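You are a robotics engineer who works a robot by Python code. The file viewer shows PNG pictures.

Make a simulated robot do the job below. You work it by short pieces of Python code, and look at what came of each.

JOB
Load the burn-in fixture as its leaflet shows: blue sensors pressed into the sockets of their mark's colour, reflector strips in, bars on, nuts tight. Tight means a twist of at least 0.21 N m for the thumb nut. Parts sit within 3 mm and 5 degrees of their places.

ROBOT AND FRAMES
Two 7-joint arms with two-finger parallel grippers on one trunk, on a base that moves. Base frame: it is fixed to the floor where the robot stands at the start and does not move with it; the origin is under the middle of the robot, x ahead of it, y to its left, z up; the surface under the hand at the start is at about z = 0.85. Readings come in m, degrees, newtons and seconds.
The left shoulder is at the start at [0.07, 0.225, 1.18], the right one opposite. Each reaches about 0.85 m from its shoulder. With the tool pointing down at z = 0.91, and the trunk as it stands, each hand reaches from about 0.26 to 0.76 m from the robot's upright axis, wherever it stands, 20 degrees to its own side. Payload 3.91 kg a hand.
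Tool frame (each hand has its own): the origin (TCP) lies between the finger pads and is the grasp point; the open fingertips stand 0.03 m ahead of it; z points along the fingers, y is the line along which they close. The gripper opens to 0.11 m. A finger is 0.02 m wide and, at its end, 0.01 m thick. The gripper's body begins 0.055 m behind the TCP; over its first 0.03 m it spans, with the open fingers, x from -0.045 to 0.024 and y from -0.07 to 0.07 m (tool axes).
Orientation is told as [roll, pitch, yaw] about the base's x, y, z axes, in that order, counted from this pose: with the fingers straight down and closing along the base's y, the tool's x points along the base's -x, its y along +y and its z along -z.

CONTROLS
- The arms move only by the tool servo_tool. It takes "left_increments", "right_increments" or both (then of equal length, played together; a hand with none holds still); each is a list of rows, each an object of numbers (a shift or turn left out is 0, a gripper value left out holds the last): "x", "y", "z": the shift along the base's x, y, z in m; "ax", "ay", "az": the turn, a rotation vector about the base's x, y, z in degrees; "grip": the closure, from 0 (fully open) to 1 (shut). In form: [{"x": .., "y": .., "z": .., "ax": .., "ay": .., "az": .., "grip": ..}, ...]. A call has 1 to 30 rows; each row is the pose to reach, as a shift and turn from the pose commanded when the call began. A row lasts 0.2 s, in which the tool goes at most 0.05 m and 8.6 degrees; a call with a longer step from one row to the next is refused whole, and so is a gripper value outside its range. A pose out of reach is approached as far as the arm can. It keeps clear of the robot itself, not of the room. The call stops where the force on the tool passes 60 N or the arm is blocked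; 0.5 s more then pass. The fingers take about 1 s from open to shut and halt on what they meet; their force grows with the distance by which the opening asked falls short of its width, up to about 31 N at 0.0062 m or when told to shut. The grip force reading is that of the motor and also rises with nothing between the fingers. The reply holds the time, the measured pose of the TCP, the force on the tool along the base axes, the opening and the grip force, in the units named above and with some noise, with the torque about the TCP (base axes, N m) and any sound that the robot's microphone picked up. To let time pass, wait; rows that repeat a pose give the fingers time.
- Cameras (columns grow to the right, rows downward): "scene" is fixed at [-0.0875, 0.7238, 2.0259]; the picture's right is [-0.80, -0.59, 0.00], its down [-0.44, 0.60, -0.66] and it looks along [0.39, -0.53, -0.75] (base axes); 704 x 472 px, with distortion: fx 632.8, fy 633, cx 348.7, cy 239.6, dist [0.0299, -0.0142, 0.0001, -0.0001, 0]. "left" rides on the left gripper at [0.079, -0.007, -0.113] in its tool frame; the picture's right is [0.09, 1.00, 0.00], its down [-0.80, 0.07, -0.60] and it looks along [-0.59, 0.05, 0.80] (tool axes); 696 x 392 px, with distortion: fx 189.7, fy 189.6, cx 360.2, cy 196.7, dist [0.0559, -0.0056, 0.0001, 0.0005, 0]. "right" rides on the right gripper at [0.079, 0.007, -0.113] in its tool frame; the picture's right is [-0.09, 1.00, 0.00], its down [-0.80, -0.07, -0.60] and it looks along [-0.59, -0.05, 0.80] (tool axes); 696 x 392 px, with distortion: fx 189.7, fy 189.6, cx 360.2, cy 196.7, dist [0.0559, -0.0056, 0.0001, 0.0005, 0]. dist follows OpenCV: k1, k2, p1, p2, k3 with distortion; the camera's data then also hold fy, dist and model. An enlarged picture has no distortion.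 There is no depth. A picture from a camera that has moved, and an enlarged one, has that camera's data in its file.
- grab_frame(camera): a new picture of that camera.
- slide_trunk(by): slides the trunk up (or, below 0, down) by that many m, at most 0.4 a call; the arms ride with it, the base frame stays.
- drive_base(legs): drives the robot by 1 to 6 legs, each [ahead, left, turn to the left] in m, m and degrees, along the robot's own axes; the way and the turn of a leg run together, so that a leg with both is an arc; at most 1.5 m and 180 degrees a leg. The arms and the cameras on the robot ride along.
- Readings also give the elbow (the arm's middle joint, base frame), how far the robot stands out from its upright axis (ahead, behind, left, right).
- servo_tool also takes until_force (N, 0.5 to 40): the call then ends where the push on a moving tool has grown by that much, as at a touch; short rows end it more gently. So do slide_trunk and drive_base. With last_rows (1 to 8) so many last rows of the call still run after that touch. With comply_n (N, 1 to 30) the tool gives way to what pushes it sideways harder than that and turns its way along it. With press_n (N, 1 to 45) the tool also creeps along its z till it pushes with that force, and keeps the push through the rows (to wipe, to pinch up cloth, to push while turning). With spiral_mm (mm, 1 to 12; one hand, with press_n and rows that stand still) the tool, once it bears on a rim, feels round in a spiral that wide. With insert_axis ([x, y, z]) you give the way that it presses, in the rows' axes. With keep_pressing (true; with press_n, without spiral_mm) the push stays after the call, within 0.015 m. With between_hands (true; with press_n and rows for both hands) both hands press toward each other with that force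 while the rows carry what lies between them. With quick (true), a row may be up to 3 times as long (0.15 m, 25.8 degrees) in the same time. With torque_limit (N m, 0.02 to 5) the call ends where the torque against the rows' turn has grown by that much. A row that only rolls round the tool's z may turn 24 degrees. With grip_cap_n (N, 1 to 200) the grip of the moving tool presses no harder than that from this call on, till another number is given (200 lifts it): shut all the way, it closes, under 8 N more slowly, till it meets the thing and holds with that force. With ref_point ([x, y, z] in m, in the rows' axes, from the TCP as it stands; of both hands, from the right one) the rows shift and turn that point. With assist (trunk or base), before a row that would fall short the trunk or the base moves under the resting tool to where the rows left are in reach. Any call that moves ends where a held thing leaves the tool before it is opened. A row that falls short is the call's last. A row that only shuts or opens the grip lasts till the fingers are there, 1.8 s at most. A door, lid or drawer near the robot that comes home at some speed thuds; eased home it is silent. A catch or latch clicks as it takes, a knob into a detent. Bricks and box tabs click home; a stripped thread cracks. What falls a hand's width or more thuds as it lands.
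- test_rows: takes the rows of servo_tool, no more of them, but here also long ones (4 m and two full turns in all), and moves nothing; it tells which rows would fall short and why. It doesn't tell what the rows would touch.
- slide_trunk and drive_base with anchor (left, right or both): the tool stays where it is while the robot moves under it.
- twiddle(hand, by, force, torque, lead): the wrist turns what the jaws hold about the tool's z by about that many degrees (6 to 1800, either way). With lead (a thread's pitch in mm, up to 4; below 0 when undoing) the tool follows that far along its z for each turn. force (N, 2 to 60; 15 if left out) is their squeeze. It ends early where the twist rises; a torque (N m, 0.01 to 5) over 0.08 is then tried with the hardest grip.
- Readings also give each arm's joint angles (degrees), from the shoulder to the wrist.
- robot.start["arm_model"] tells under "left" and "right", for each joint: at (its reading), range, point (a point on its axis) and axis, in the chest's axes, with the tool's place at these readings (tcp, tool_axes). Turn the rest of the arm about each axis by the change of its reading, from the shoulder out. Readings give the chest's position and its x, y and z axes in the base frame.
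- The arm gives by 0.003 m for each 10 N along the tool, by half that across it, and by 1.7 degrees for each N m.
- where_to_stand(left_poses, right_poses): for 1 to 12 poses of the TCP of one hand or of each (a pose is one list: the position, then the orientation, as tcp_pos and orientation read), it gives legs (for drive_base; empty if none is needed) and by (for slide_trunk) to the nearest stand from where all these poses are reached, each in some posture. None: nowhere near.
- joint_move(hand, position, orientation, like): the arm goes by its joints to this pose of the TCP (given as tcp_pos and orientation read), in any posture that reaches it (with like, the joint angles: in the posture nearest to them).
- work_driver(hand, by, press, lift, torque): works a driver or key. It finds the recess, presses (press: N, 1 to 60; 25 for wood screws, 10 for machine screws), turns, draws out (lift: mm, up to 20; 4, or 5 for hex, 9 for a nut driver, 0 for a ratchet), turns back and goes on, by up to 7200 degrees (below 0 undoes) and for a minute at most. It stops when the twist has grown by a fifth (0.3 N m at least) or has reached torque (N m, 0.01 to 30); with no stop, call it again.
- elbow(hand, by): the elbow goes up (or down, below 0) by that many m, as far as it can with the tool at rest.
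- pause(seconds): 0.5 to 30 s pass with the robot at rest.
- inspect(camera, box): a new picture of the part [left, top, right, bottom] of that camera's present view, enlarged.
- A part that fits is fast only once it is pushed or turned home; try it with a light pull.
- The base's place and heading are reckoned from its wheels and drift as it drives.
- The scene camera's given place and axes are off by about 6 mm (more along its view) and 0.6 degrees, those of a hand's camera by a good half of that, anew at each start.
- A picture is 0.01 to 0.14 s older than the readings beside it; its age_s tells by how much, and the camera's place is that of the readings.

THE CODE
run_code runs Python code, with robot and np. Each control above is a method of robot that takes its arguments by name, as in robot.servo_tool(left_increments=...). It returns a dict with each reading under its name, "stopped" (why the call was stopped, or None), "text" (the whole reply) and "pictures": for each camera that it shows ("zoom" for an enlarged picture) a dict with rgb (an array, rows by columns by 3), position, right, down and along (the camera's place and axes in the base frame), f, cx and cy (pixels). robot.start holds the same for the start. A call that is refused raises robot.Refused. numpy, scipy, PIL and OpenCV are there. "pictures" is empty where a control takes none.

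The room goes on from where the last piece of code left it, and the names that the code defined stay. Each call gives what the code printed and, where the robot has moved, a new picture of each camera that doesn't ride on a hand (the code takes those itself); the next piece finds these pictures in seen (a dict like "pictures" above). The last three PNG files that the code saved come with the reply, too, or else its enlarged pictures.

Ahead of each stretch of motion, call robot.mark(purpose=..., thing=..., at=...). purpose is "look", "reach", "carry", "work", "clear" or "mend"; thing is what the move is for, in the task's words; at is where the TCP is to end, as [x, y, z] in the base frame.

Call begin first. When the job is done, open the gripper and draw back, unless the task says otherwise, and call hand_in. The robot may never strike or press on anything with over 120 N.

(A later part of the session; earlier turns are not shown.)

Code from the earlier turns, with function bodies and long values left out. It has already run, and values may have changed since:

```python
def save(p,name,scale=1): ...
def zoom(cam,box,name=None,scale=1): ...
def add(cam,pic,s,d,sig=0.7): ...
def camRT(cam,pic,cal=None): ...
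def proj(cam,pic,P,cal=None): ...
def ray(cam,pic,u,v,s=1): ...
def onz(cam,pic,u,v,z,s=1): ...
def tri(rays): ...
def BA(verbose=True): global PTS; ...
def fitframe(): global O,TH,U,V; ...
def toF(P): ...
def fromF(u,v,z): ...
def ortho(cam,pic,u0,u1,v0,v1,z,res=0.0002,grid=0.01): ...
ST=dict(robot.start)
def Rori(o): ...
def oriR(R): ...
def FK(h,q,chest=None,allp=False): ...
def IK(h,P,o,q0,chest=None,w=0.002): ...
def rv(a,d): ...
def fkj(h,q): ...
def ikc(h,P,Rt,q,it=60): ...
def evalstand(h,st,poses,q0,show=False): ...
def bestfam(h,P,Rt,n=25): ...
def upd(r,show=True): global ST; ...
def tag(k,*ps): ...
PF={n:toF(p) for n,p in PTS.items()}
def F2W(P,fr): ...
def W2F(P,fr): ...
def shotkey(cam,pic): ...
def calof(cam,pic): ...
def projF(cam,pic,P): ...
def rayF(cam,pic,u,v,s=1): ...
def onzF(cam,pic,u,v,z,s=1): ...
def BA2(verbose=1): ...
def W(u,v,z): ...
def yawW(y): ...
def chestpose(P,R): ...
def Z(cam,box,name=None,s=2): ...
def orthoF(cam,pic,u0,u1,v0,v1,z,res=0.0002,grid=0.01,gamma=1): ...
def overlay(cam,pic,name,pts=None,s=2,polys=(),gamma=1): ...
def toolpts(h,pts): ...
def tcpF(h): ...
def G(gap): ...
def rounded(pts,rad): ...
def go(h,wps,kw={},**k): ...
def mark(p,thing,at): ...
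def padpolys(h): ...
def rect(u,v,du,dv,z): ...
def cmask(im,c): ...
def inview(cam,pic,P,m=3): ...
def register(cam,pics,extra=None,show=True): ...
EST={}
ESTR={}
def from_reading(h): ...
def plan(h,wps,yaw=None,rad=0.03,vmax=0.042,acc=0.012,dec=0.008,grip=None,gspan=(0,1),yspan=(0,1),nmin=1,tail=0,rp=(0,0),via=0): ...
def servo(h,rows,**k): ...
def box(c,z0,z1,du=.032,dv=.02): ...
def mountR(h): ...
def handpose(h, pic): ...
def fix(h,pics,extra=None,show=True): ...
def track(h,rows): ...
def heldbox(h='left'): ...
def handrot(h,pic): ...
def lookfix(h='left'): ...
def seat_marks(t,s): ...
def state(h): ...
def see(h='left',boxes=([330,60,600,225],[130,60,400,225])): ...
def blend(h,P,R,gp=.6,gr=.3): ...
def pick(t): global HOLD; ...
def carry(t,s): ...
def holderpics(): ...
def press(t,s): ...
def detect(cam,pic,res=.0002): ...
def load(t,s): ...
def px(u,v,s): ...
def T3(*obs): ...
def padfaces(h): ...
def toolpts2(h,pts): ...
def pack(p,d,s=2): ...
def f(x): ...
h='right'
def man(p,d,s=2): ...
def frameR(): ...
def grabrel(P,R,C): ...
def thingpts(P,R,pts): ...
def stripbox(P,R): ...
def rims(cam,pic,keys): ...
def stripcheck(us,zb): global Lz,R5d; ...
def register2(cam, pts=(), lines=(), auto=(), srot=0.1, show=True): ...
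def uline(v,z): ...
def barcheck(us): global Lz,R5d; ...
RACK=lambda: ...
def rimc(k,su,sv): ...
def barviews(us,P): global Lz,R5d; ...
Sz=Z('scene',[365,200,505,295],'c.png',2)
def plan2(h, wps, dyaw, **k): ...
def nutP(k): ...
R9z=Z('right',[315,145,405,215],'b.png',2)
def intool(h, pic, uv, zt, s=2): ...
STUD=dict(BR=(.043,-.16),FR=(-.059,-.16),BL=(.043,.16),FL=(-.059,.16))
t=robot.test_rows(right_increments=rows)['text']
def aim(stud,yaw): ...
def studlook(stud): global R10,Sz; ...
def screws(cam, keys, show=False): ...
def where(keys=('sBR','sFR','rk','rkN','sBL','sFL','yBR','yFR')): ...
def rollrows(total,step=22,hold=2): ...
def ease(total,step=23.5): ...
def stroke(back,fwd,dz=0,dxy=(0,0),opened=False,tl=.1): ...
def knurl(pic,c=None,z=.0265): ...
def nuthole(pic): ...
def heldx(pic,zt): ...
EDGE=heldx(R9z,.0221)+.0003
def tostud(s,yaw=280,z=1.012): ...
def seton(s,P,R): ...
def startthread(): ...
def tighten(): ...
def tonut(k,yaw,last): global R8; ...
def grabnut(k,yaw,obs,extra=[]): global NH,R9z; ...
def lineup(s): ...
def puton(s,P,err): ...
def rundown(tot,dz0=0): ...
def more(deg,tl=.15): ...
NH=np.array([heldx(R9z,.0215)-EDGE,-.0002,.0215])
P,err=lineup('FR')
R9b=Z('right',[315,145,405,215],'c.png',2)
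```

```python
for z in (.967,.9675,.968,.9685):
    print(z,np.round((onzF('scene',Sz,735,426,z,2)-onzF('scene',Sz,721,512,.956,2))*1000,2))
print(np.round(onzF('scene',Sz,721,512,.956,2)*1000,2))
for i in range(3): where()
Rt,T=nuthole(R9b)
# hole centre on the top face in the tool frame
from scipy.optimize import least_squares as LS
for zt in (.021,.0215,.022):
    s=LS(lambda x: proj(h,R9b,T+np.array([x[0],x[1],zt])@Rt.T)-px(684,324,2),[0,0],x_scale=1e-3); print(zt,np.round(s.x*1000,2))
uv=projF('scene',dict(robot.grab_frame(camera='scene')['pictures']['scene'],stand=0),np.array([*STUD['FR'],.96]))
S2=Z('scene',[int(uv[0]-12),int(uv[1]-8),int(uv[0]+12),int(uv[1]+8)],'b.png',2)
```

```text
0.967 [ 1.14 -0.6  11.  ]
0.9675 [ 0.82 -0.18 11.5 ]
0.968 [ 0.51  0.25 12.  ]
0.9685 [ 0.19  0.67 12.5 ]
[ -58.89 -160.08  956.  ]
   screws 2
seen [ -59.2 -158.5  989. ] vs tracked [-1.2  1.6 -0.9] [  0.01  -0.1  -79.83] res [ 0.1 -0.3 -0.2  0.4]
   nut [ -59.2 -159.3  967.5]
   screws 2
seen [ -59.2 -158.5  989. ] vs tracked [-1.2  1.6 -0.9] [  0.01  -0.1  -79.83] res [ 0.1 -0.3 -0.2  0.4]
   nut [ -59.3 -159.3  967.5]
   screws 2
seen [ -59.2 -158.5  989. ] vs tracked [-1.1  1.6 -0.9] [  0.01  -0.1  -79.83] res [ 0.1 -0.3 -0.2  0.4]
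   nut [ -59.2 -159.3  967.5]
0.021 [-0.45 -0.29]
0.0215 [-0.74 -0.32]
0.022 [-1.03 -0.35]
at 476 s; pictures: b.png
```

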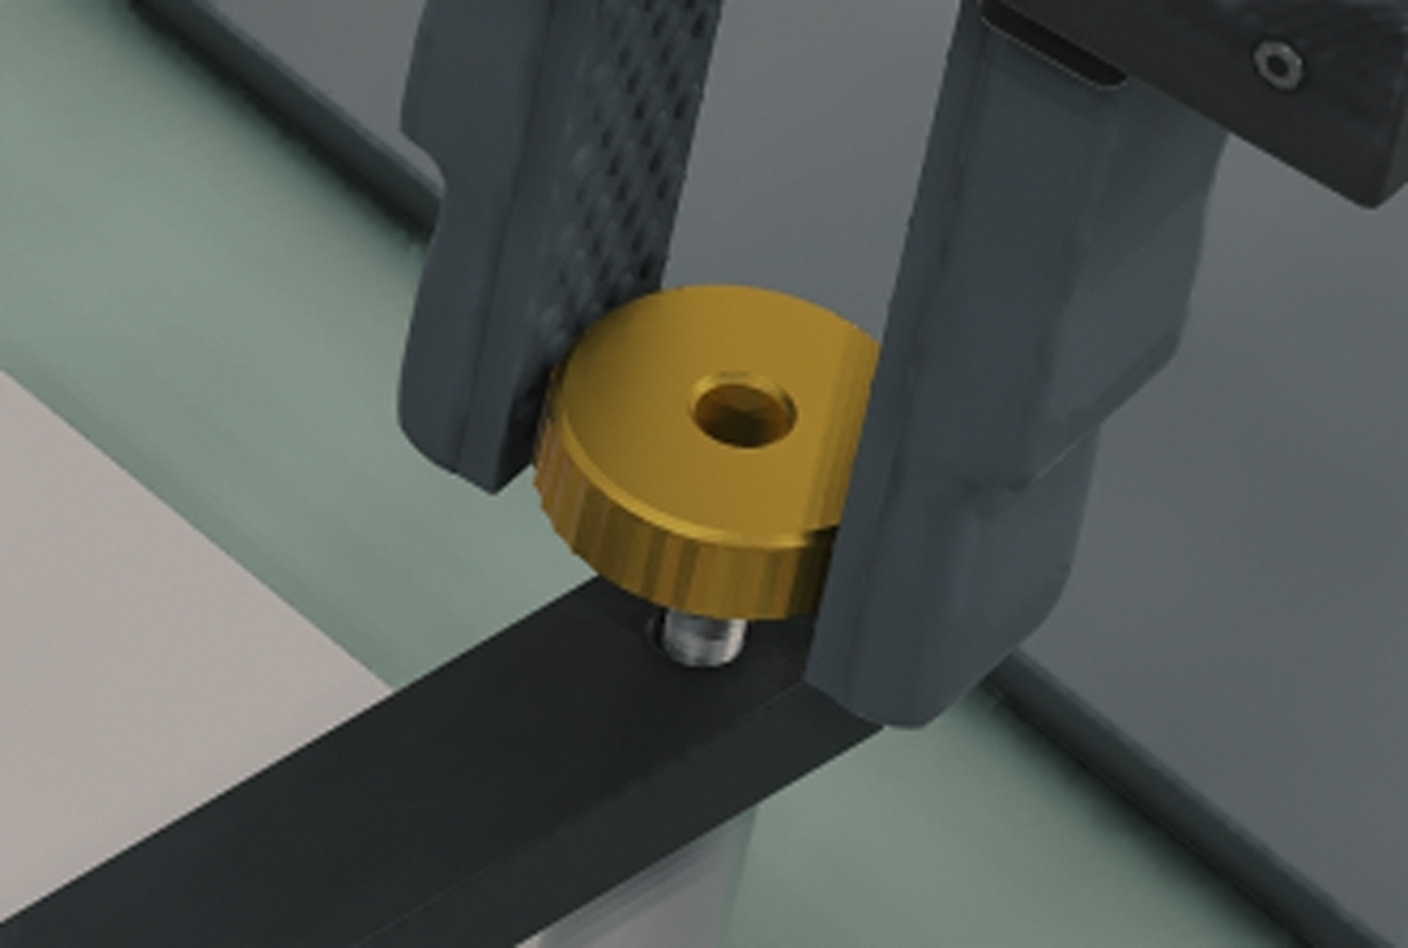

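```python
d=W(-.0004,-.0008,0)-W(0,0,0)
rows=[dict(x=float(d[0]*k),y=float(d[1]*k)) for k in(.35,.7,1,1,1,1)]
servo(h,rows,press_n=4); P,R=where(); studlook('FR'); Z('right',[315,145,405,215],'c.png',1);
```

```text
t 477.3 right tcp [ -58.1 -160.2  989.9] rp [ 0.2 -0.3] yaw -79.8 F [0.  0.2 3.3] M [ 0.05  0.02 -0.02] gap 0.0270 gf 30.5 | 
   screws 2
seen [ -59.2 -158.6  989. ] vs tracked [-1.1  1.6 -0.9] [  0.06  -0.03 -79.82] res [ 0.1 -0.3 -0.2  0.4]
   nut [ -59.2 -159.5  967.5]
at 477 s; pictures: scene, a.png, b.png, c.png
```

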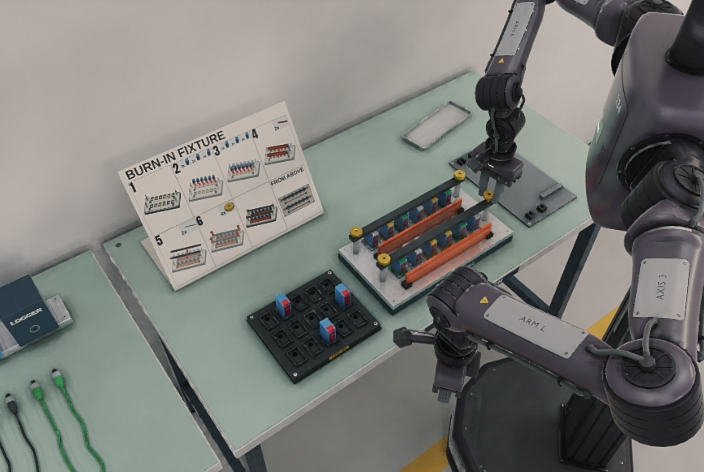

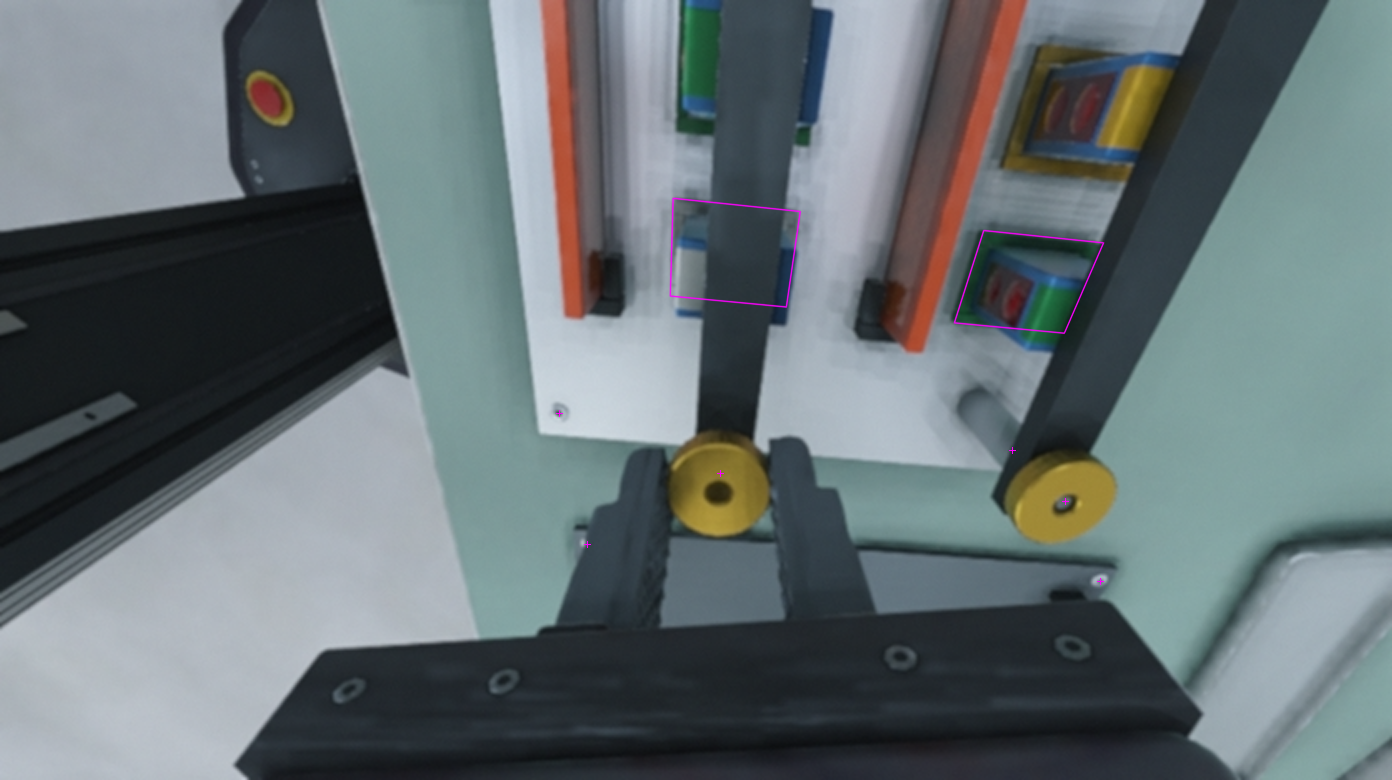

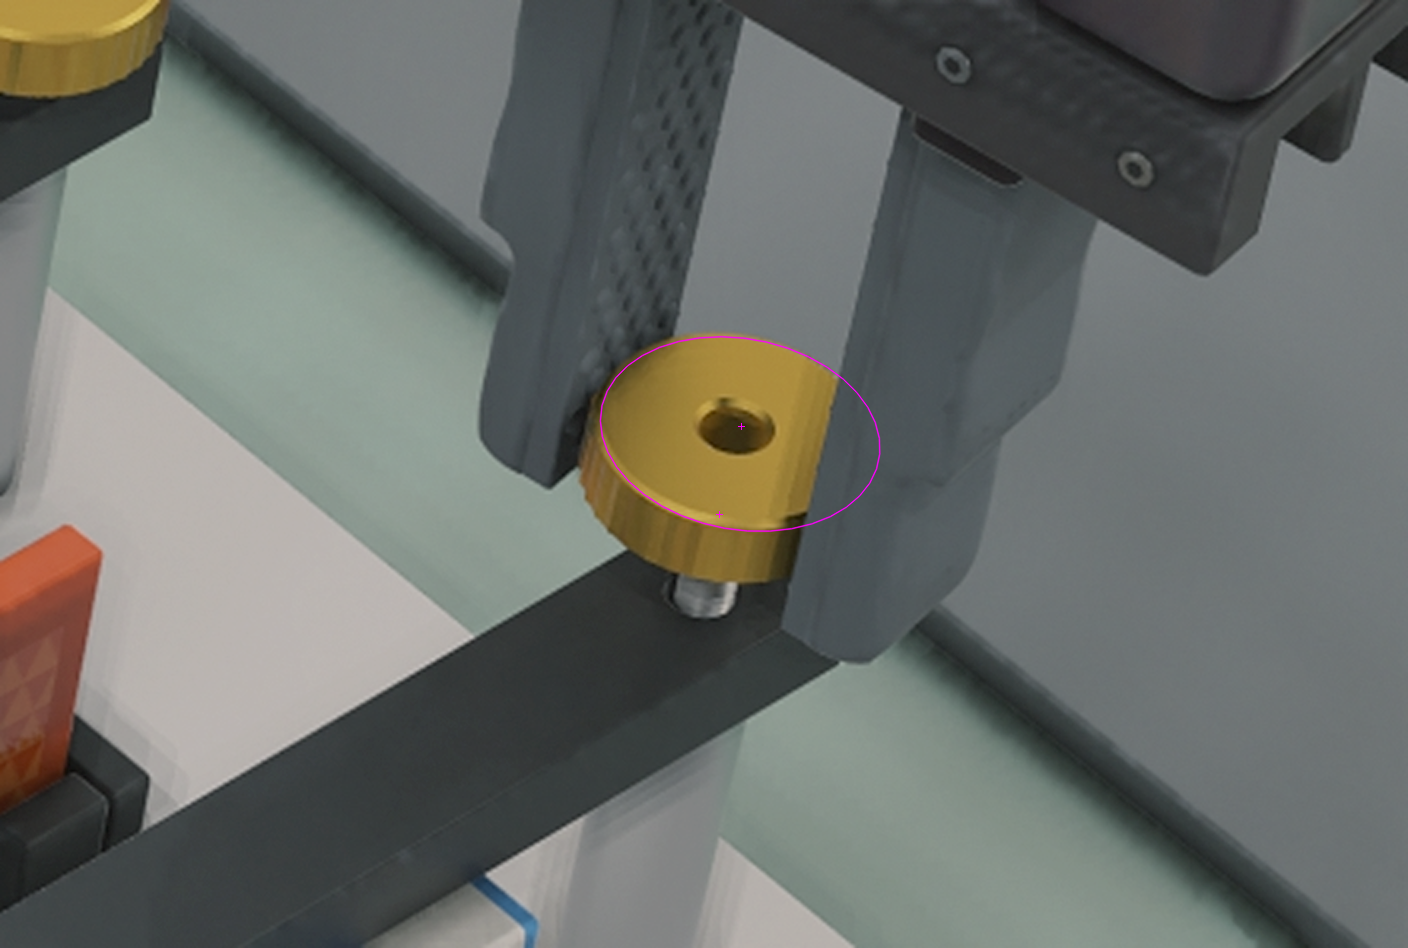

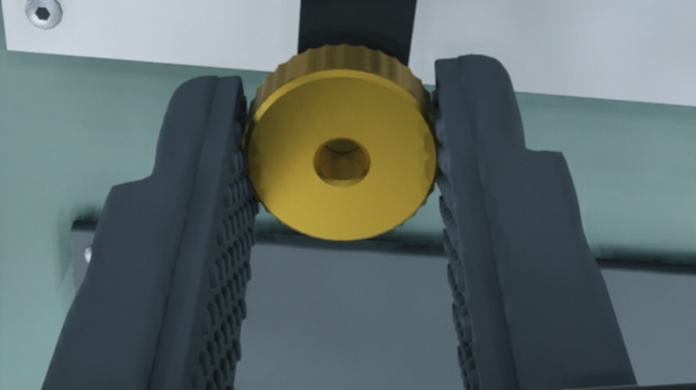

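```python
servo(h,[dict(az=0.)]*3,press_n=5,spiral_mm=2); P,R=where(); studlook('FR'); R9c=Z('right',[315,145,405,215],'c.png',1); print(heldx(R9c,.0215)-EDGE)
```

```text
t 480.6 right tcp [ -57.4 -162.   982.3] rp [-0.1 -0.1] yaw -80.4 F [ 1.   0.3 -1.8] M [-0.07  0.07  0.  ] gap 0.0270 gf 30.9 | the right tool went since the first touch: [-0.0001, -0.0022, -0.0078] stopped in row 3 (right hand): it sank and bears again, or is held from two sides; the commanded pose is now the measured one
   screws 2
seen [ -58.7 -160.6  981.1] vs tracked [-1.3  1.4 -1.2] [ -0.1   -0.15 -80.3 ] res [ 0.1 -0.1 -0.1  0.2]
   nut [ -58.8 -161.5  959.6]
-0.0007000000000000114
at 481 s; pictures: scene, a.png, b.png, c.png
```

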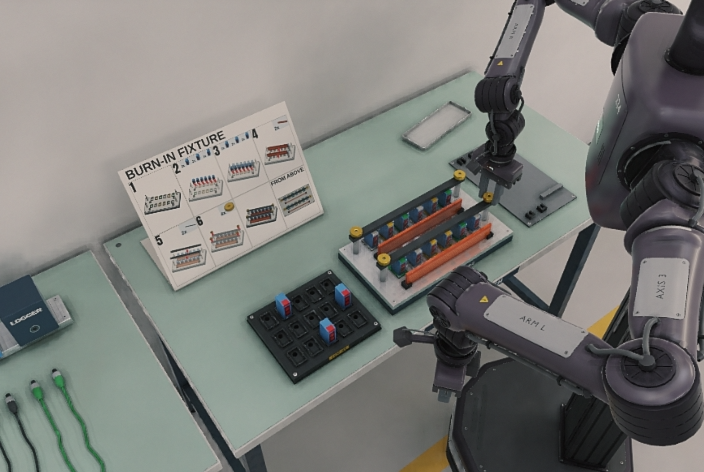

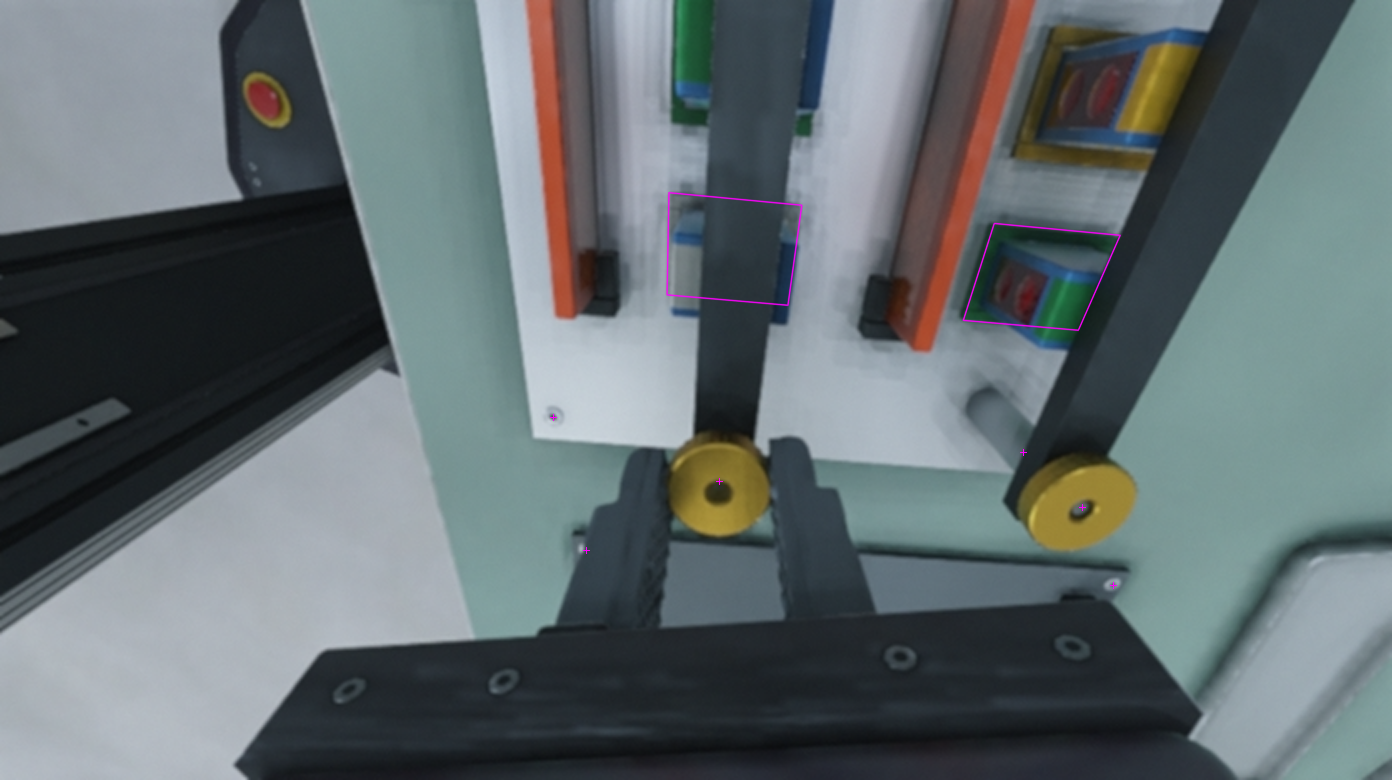

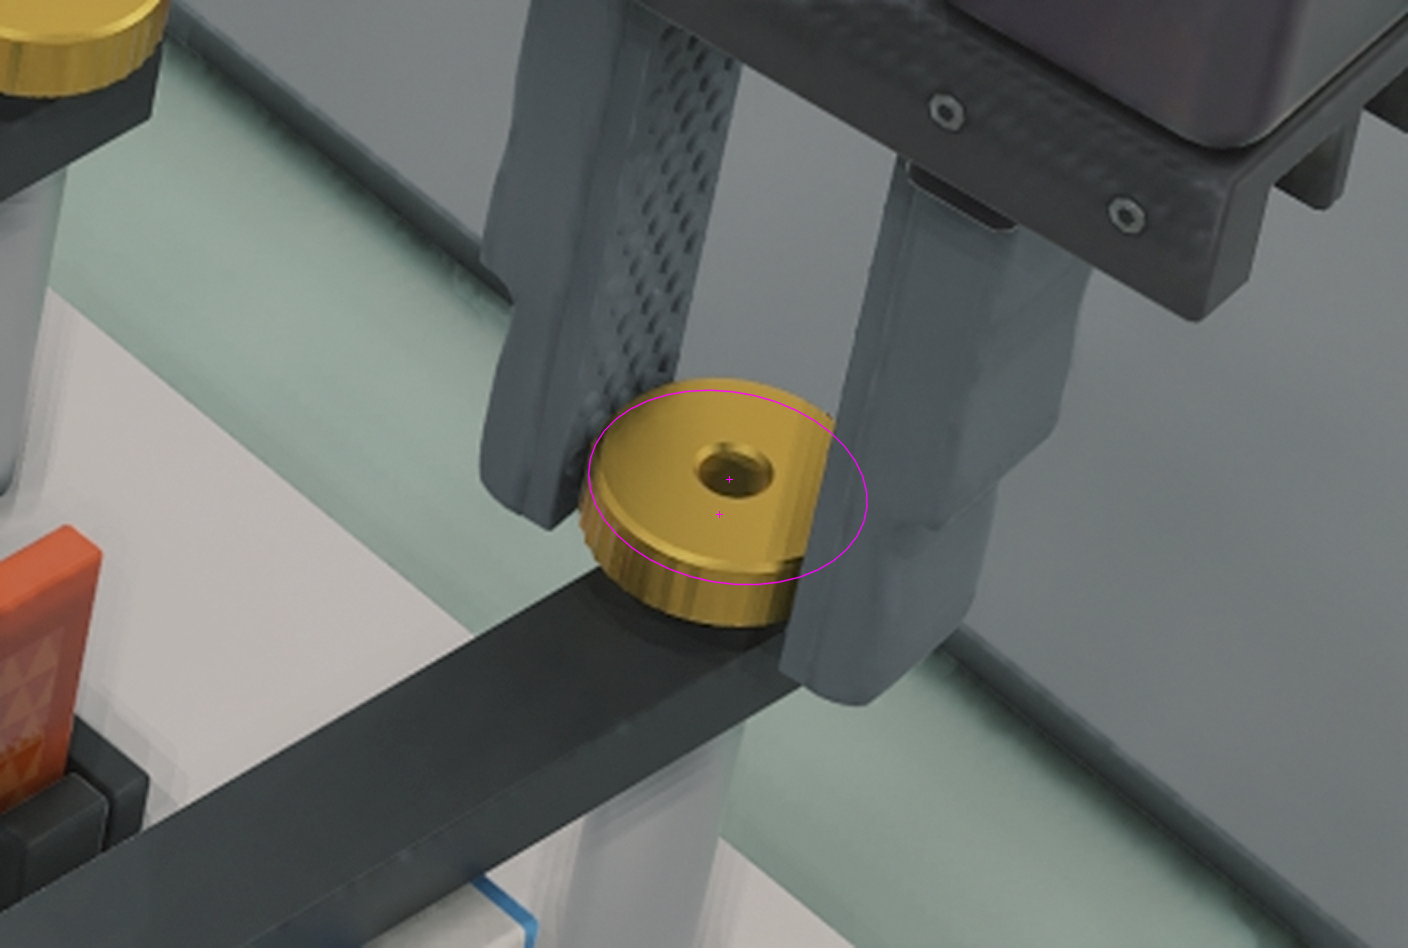

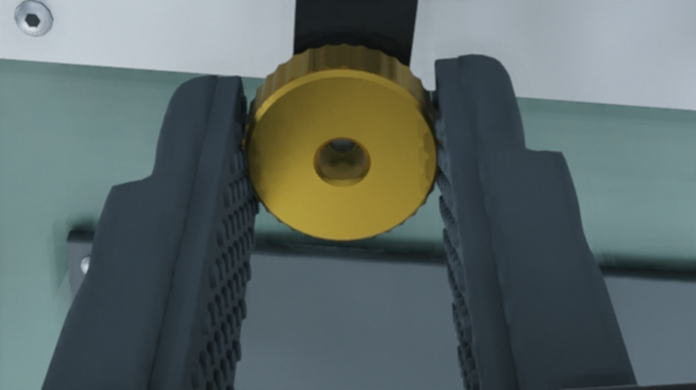

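```python
NH=np.array([-.0001,-.0003,.0203])
tot=startthread(); print(tot)
R9c=Z('right',[315,145,405,215],'c.png',1); print(heldx(R9c,.0203)-EDGE)
```

```text
t 483.5 right tcp [ -58.1 -158.8  980.9] rp [ 0.  -0.4] yaw 59.1 F [1.6 3.8 1.6] M [-0.01 -0.07  0.01] gap 0.0270 gf 31.3 | 
[62.1, 59.4, -97.1, 127.1, -72.0, -30.3, 135.1]
220.4
0.00015000000000001297
at 484 s; pictures: scene, c.png
```

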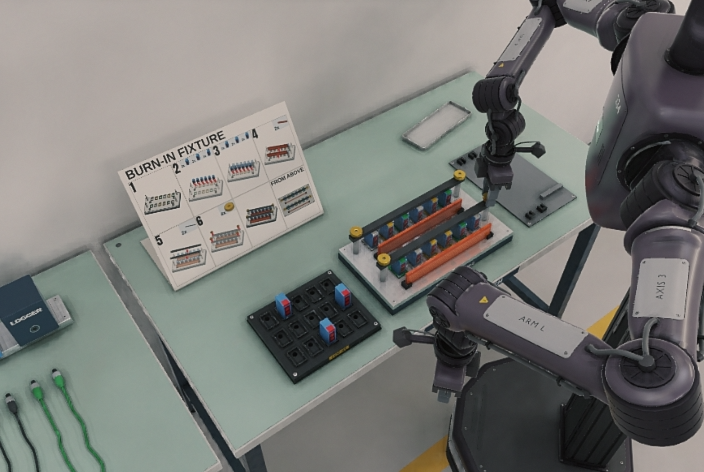

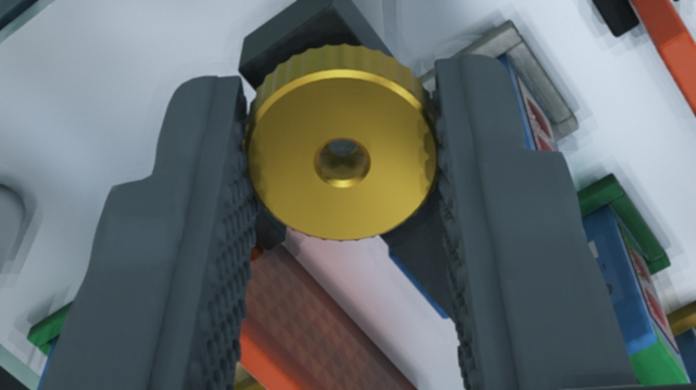

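```python
d=W(.0002,.0006,0)-W(0,0,0)
r=stroke(280,280,dz=.0012,dxy=d[:2]); tot+=280
assert not r['stopped'] and abs(ST['right_moment'][2])<.1 and abs(ST['right_force'][2])<6
tot=rundown(tot,0)
R9c=Z('right',[315,145,405,215],'c.png',1)
```

```text
t 491.6 right tcp [ -58.5 -159.4  980.5] rp [ 0.  -0.4] yaw 59.1 F [-2.3  0.7  1.9] M [0.04 0.04 0.02] gap 0.0266 gf 12.3 |  [61.0, 59.5, -95.6, 127.1, -72.7, -30.2, 134.9]
t 499.3 right tcp [ -59.1 -162.   979.2] rp [0.  0.1] yaw 59.4 F [-2.   0.9  0.2] M [-0.02  0.   -0.01] gap 0.0266 gf 12.1 |  [61.1, 59.2, -96.4, 126.5, -72.2, -30.2, 134.4]
t 507.0 right tcp [ -59.5 -160.   978.6] rp [-0.1 -0.5] yaw 59.1 F [-0.5  2.6  0.4] M [ 0.03 -0.    0.03] gap 0.0271 gf 11.4 |  [60.4, 59.4, -95.4, 126.9, -72.6, -30.7, 134.7]
t 514.6 right tcp [ -58.5 -161.2  977.1] rp [ 0.1 -0.4] yaw 59.1 F [-2.8  0.9  0.9] M [0.04 0.02 0.02] gap 0.0272 gf 10.9 |  [61.3, 59.3, -96.7, 126.6, -71.9, -30.4, 134.7]
t 520.9 right tcp [ -59.  -161.5  976.7] rp [ 0.2 -0.4] yaw 219.5 F [ 0.3 -0.1  1.4] M [-0.06  0.01 -0.14] gap 0.0268 gf 12.1 | stopped in row 22 (right hand): the torque grew by the amount asked; the commanded pose is now the measured one [71.9, 57.2, -108.7, 126.7, -67.5, -27.5, -23.5]
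turned 1460.0
at 521 s; pictures: scene, c.png
```

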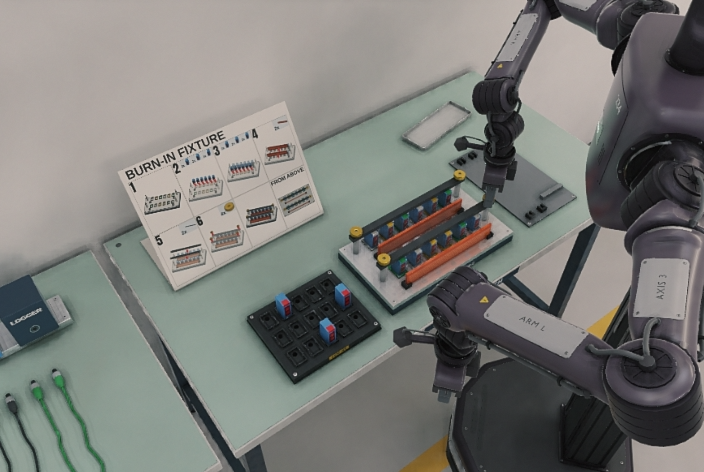

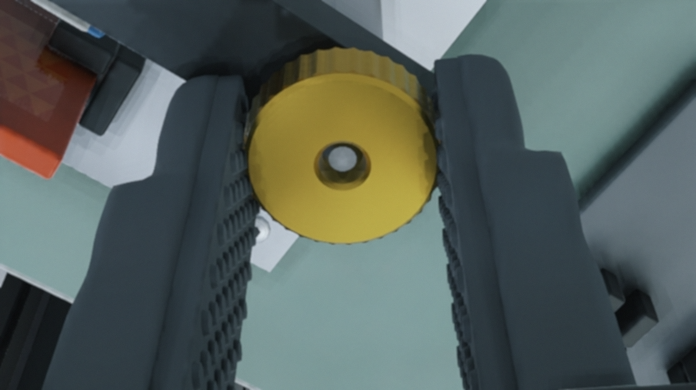

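```python
mark('work','tighten the thumb nut',(-.059,-.16,.977))
r=tighten(); R9c=Z('right',[315,145,405,215],'c.png',1)
```

```text
M0 -0.14 turn 29.6 t 527.0 right tcp [ -58.4 -161.2  976.8] rp [ 0.  -0.3] yaw 189.9 F [-1.6 -0.7  1.6] M [ 0.02 -0.    0.17] gap 0.0270 gf 30.8 |  [68.9, 58.3, -105.3, 126.7, -68.4, -28.2, 4.9]
at 527 s; pictures: scene, c.png
```

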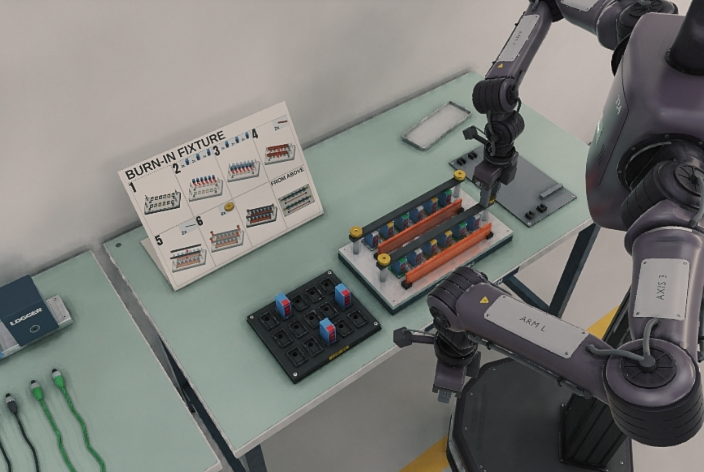

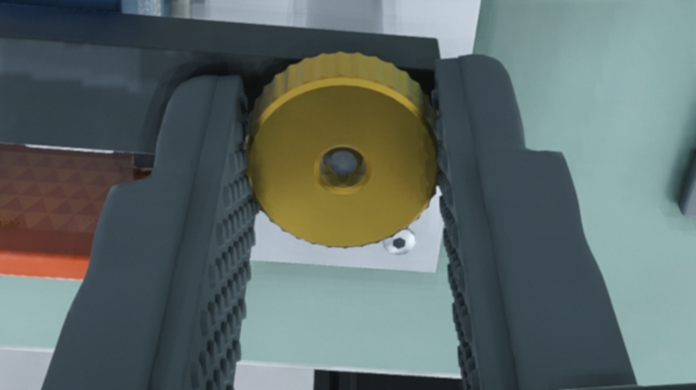

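```python
y0=ST['right_orientation'][2]
more(18,.18); print('turn',round((y0-ST['right_orientation'][2]+180)%360-180,1)); print(ST['text'])
```

```text
t 528.8 right tcp [ -58.7 -161.2  976.6] rp [ 0.1 -0.2] yaw 173.4 F [0.4 0.2 0.9] M [ 0.   -0.01 -0.08] gap 0.0263 gf 30.0 | stopped in row 7 (right hand): the torque grew by the amount asked; the commanded pose is now the measured one
turn 16.5
time: 528.8
left_tcp_pos: [0.098, 0.1799, 1.0301]
left_orientation: [0.3, 0.0, -157.4]
left_force: [0.0, 0.3, -0.1]
left_moment: [-0.01, 0.01, -0.03]
left_finger_gap: 0.0288
left_grasp_force: 0.1
left_joint angles: [103.4, 85.1, -127.7, 123.2, -68.3, -12.0, -54.7]
left_elbow: [-0.1617, 0.256, 1.4014]
right_tcp_pos: [0.2766, -0.3435, 0.9766]
right_orientation: [0.1, -0.2, 155.6]
right_force: [0.5, 0.1, 0.9]
right_moment: [0.0, -0.01, -0.08]
right_finger_gap: 0.0263
right_grasp_force: 30.0
right_joint angles: [68.4, 58.1, -105.0, 126.5, -68.5, -28.5, 21.6]
right_elbow: [0.3273, -0.614, 1.3334]
right joints allow a turn about the tool's z of: [150.0, -200.0]
trunk travel left (down, up): [-0.898, 0.042]
robot x, y, heading: [-0.0642, -0.2687, 22.9]
stands out: [0.426, 0.265, 0.593, 0.537]
chest position: [-0.0611, -0.2657, 1.4024]
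chest axes: [[0.9227, 0.3855, -0.0026], [-0.3855, 0.9227, -0.0006], [0.0022, 0.0015, 1.0]]
stopped in row 7 (right hand): the torque grew by the amount asked; the commanded pose is now the measured one
at 529 s; pictures: scene, c.png, b.png
```

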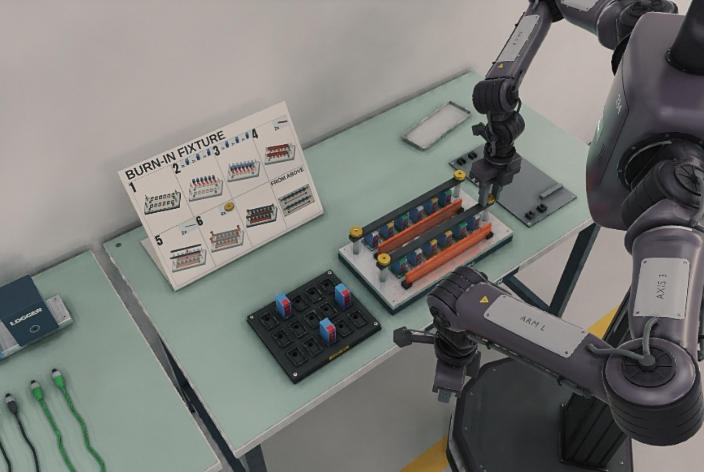

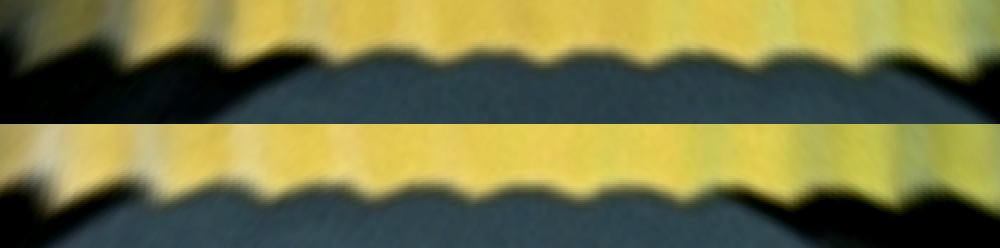

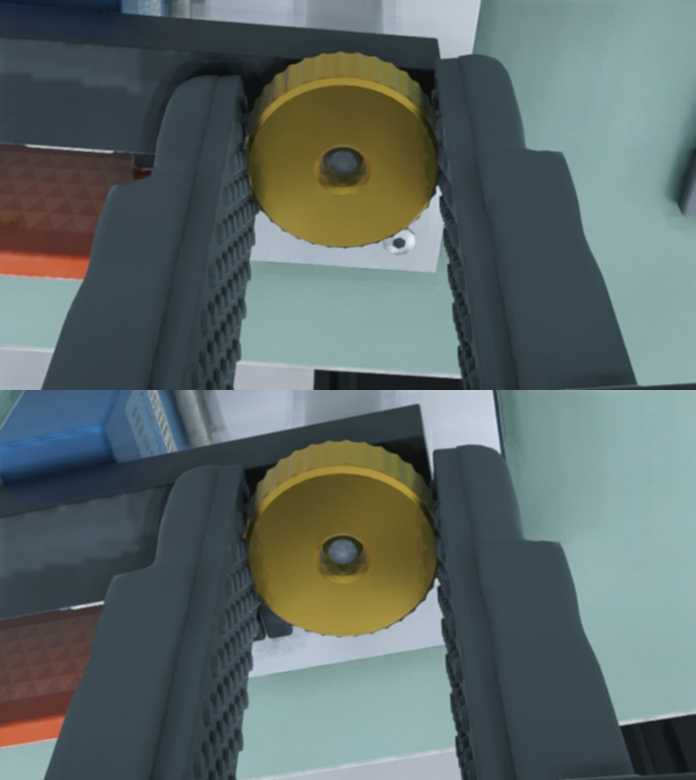

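```python
rows=[dict(az=-a) for a in(2.,4.,5.,5.,5.)]
r=upd(robot.servo_tool(right_increments=rows,torque_limit=.48),False); print(state(h)); Z('right',[315,145,405,215],'c.png',1);
```

```text
t 530.6 right tcp [ -59.1 -161.1  976.1] rp [ 0.1 -0.3] yaw 169.1 F [-1.6  1.5  0.6] M [0.12 0.04 0.32] gap 0.0269 gf 30.5 |
at 531 s; pictures: scene, c.png
```

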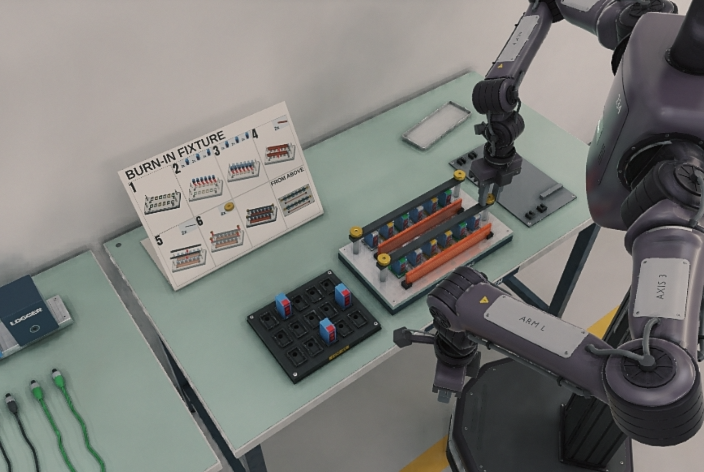

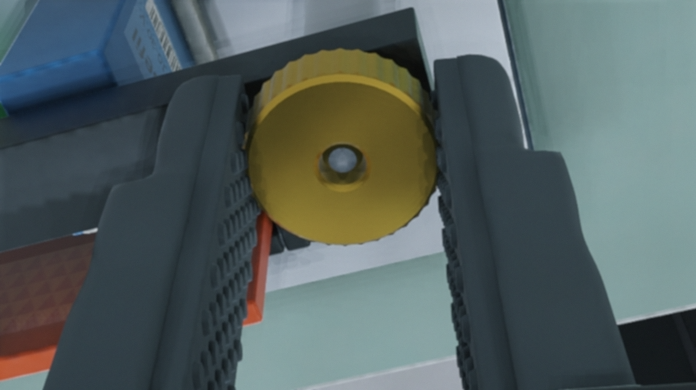

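```python
ESTR[h]=Rori(ST['right_orientation']); EST[h]=np.array([*STUD['FR'],tcpF(h)[2]]); e=EST[h].copy()
end=(-.085,-.29,1.08)
mark('clear','tightened thumb nut',end)
rows=plan(h,[(e[0],e[1],1.06),end],rad=.04,vmax=.04,dec=.008,grip=0.0,gspan=(.25,1))
t=robot.test_rows(right_increments=rows)['text']; print(t); assert 'every row' in t
servo(h,[dict(grip=G(.035))],grip_cap_n=200)
servo(h,rows)
Z('scene',[325,160,525,320],'a.png',2); Z('right',[0,0,696,392],'b.png',2); Z('scene',[115,95,330,295],'c.png',2);
```

```text
right hand would fall short: row 5, 6, 7, 8, 9 (row 5: joint 4, 5 at its end (1 is at the shoulder); short by 0.022 m and 0.0 degrees; no clear posture reaches the last pose from here; it does with the base 0.0 m ahead and 0.1 to the left; it does with the tool turned by [-26.0, 15.0, 0.0] degrees about the base axes; with assist the robot looks for a place from which the rows are in reach)
Traceback (most recent call last):
  File "code108", line 5, in <module>
    t=robot.test_rows(right_increments=rows)['text']; print(t); assert 'every row' in t
                                                                       ^^^^^^^^^^^^^^^^
AssertionError
at 531 s; pictures: scene
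```

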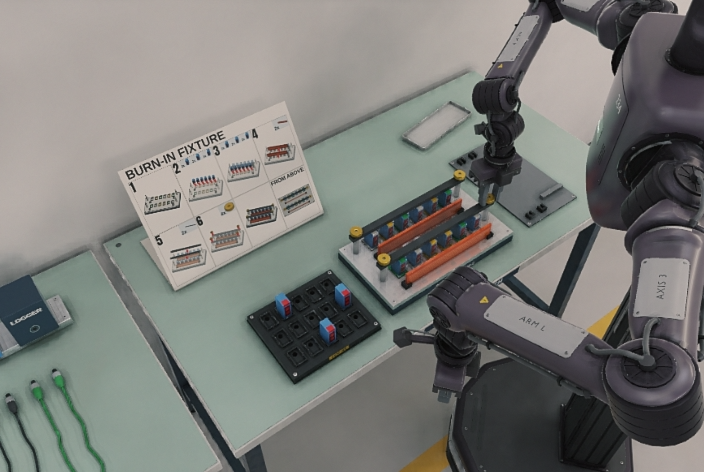

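```python
for end in [(-.02,-.31,1.05),(0.02,-.31,1.05),(.05,-.31,1.04)]:
    rows=plan(h,[(e[0],e[1],1.035),end],rad=.025,vmax=.04,dec=.008,grip=0.0,gspan=(.25,1))
    t=robot.test_rows(right_increments=rows)['text']; print(end,t)
    if 'every row' in t: break
assert 'every row' in t
mark('clear','tightened thumb nut',end)
servo(h,[dict(grip=G(.035))],grip_cap_n=200)
servo(h,rows)
Z('scene',[325,160,525,320],'a.png',2); Z('right',[0,0,696,392],'b.png',2); Z('scene',[115,95,330,295],'c.png',2);
```

```text
(-0.02, -0.31, 1.05) every row is in reach
t 531.4 right tcp [ -58.4 -160.8  977. ] rp [ 0.2 -0.3] yaw 168.6 F [0.4 0.5 1.2] M [ 0.   -0.04  0.  ] gap 0.0347 gf 0.1 | 
t 533.7 right tcp [ -19.  -310.2 1049.9] rp [ 0.  -0.3] yaw 168.6 F [-0.5 -0.2  0.4] M [0.01 0.03 0.  ] gap 0.1097 gf 0.0 |
at 534 s; pictures: scene, a.png, b.png, c.png
```

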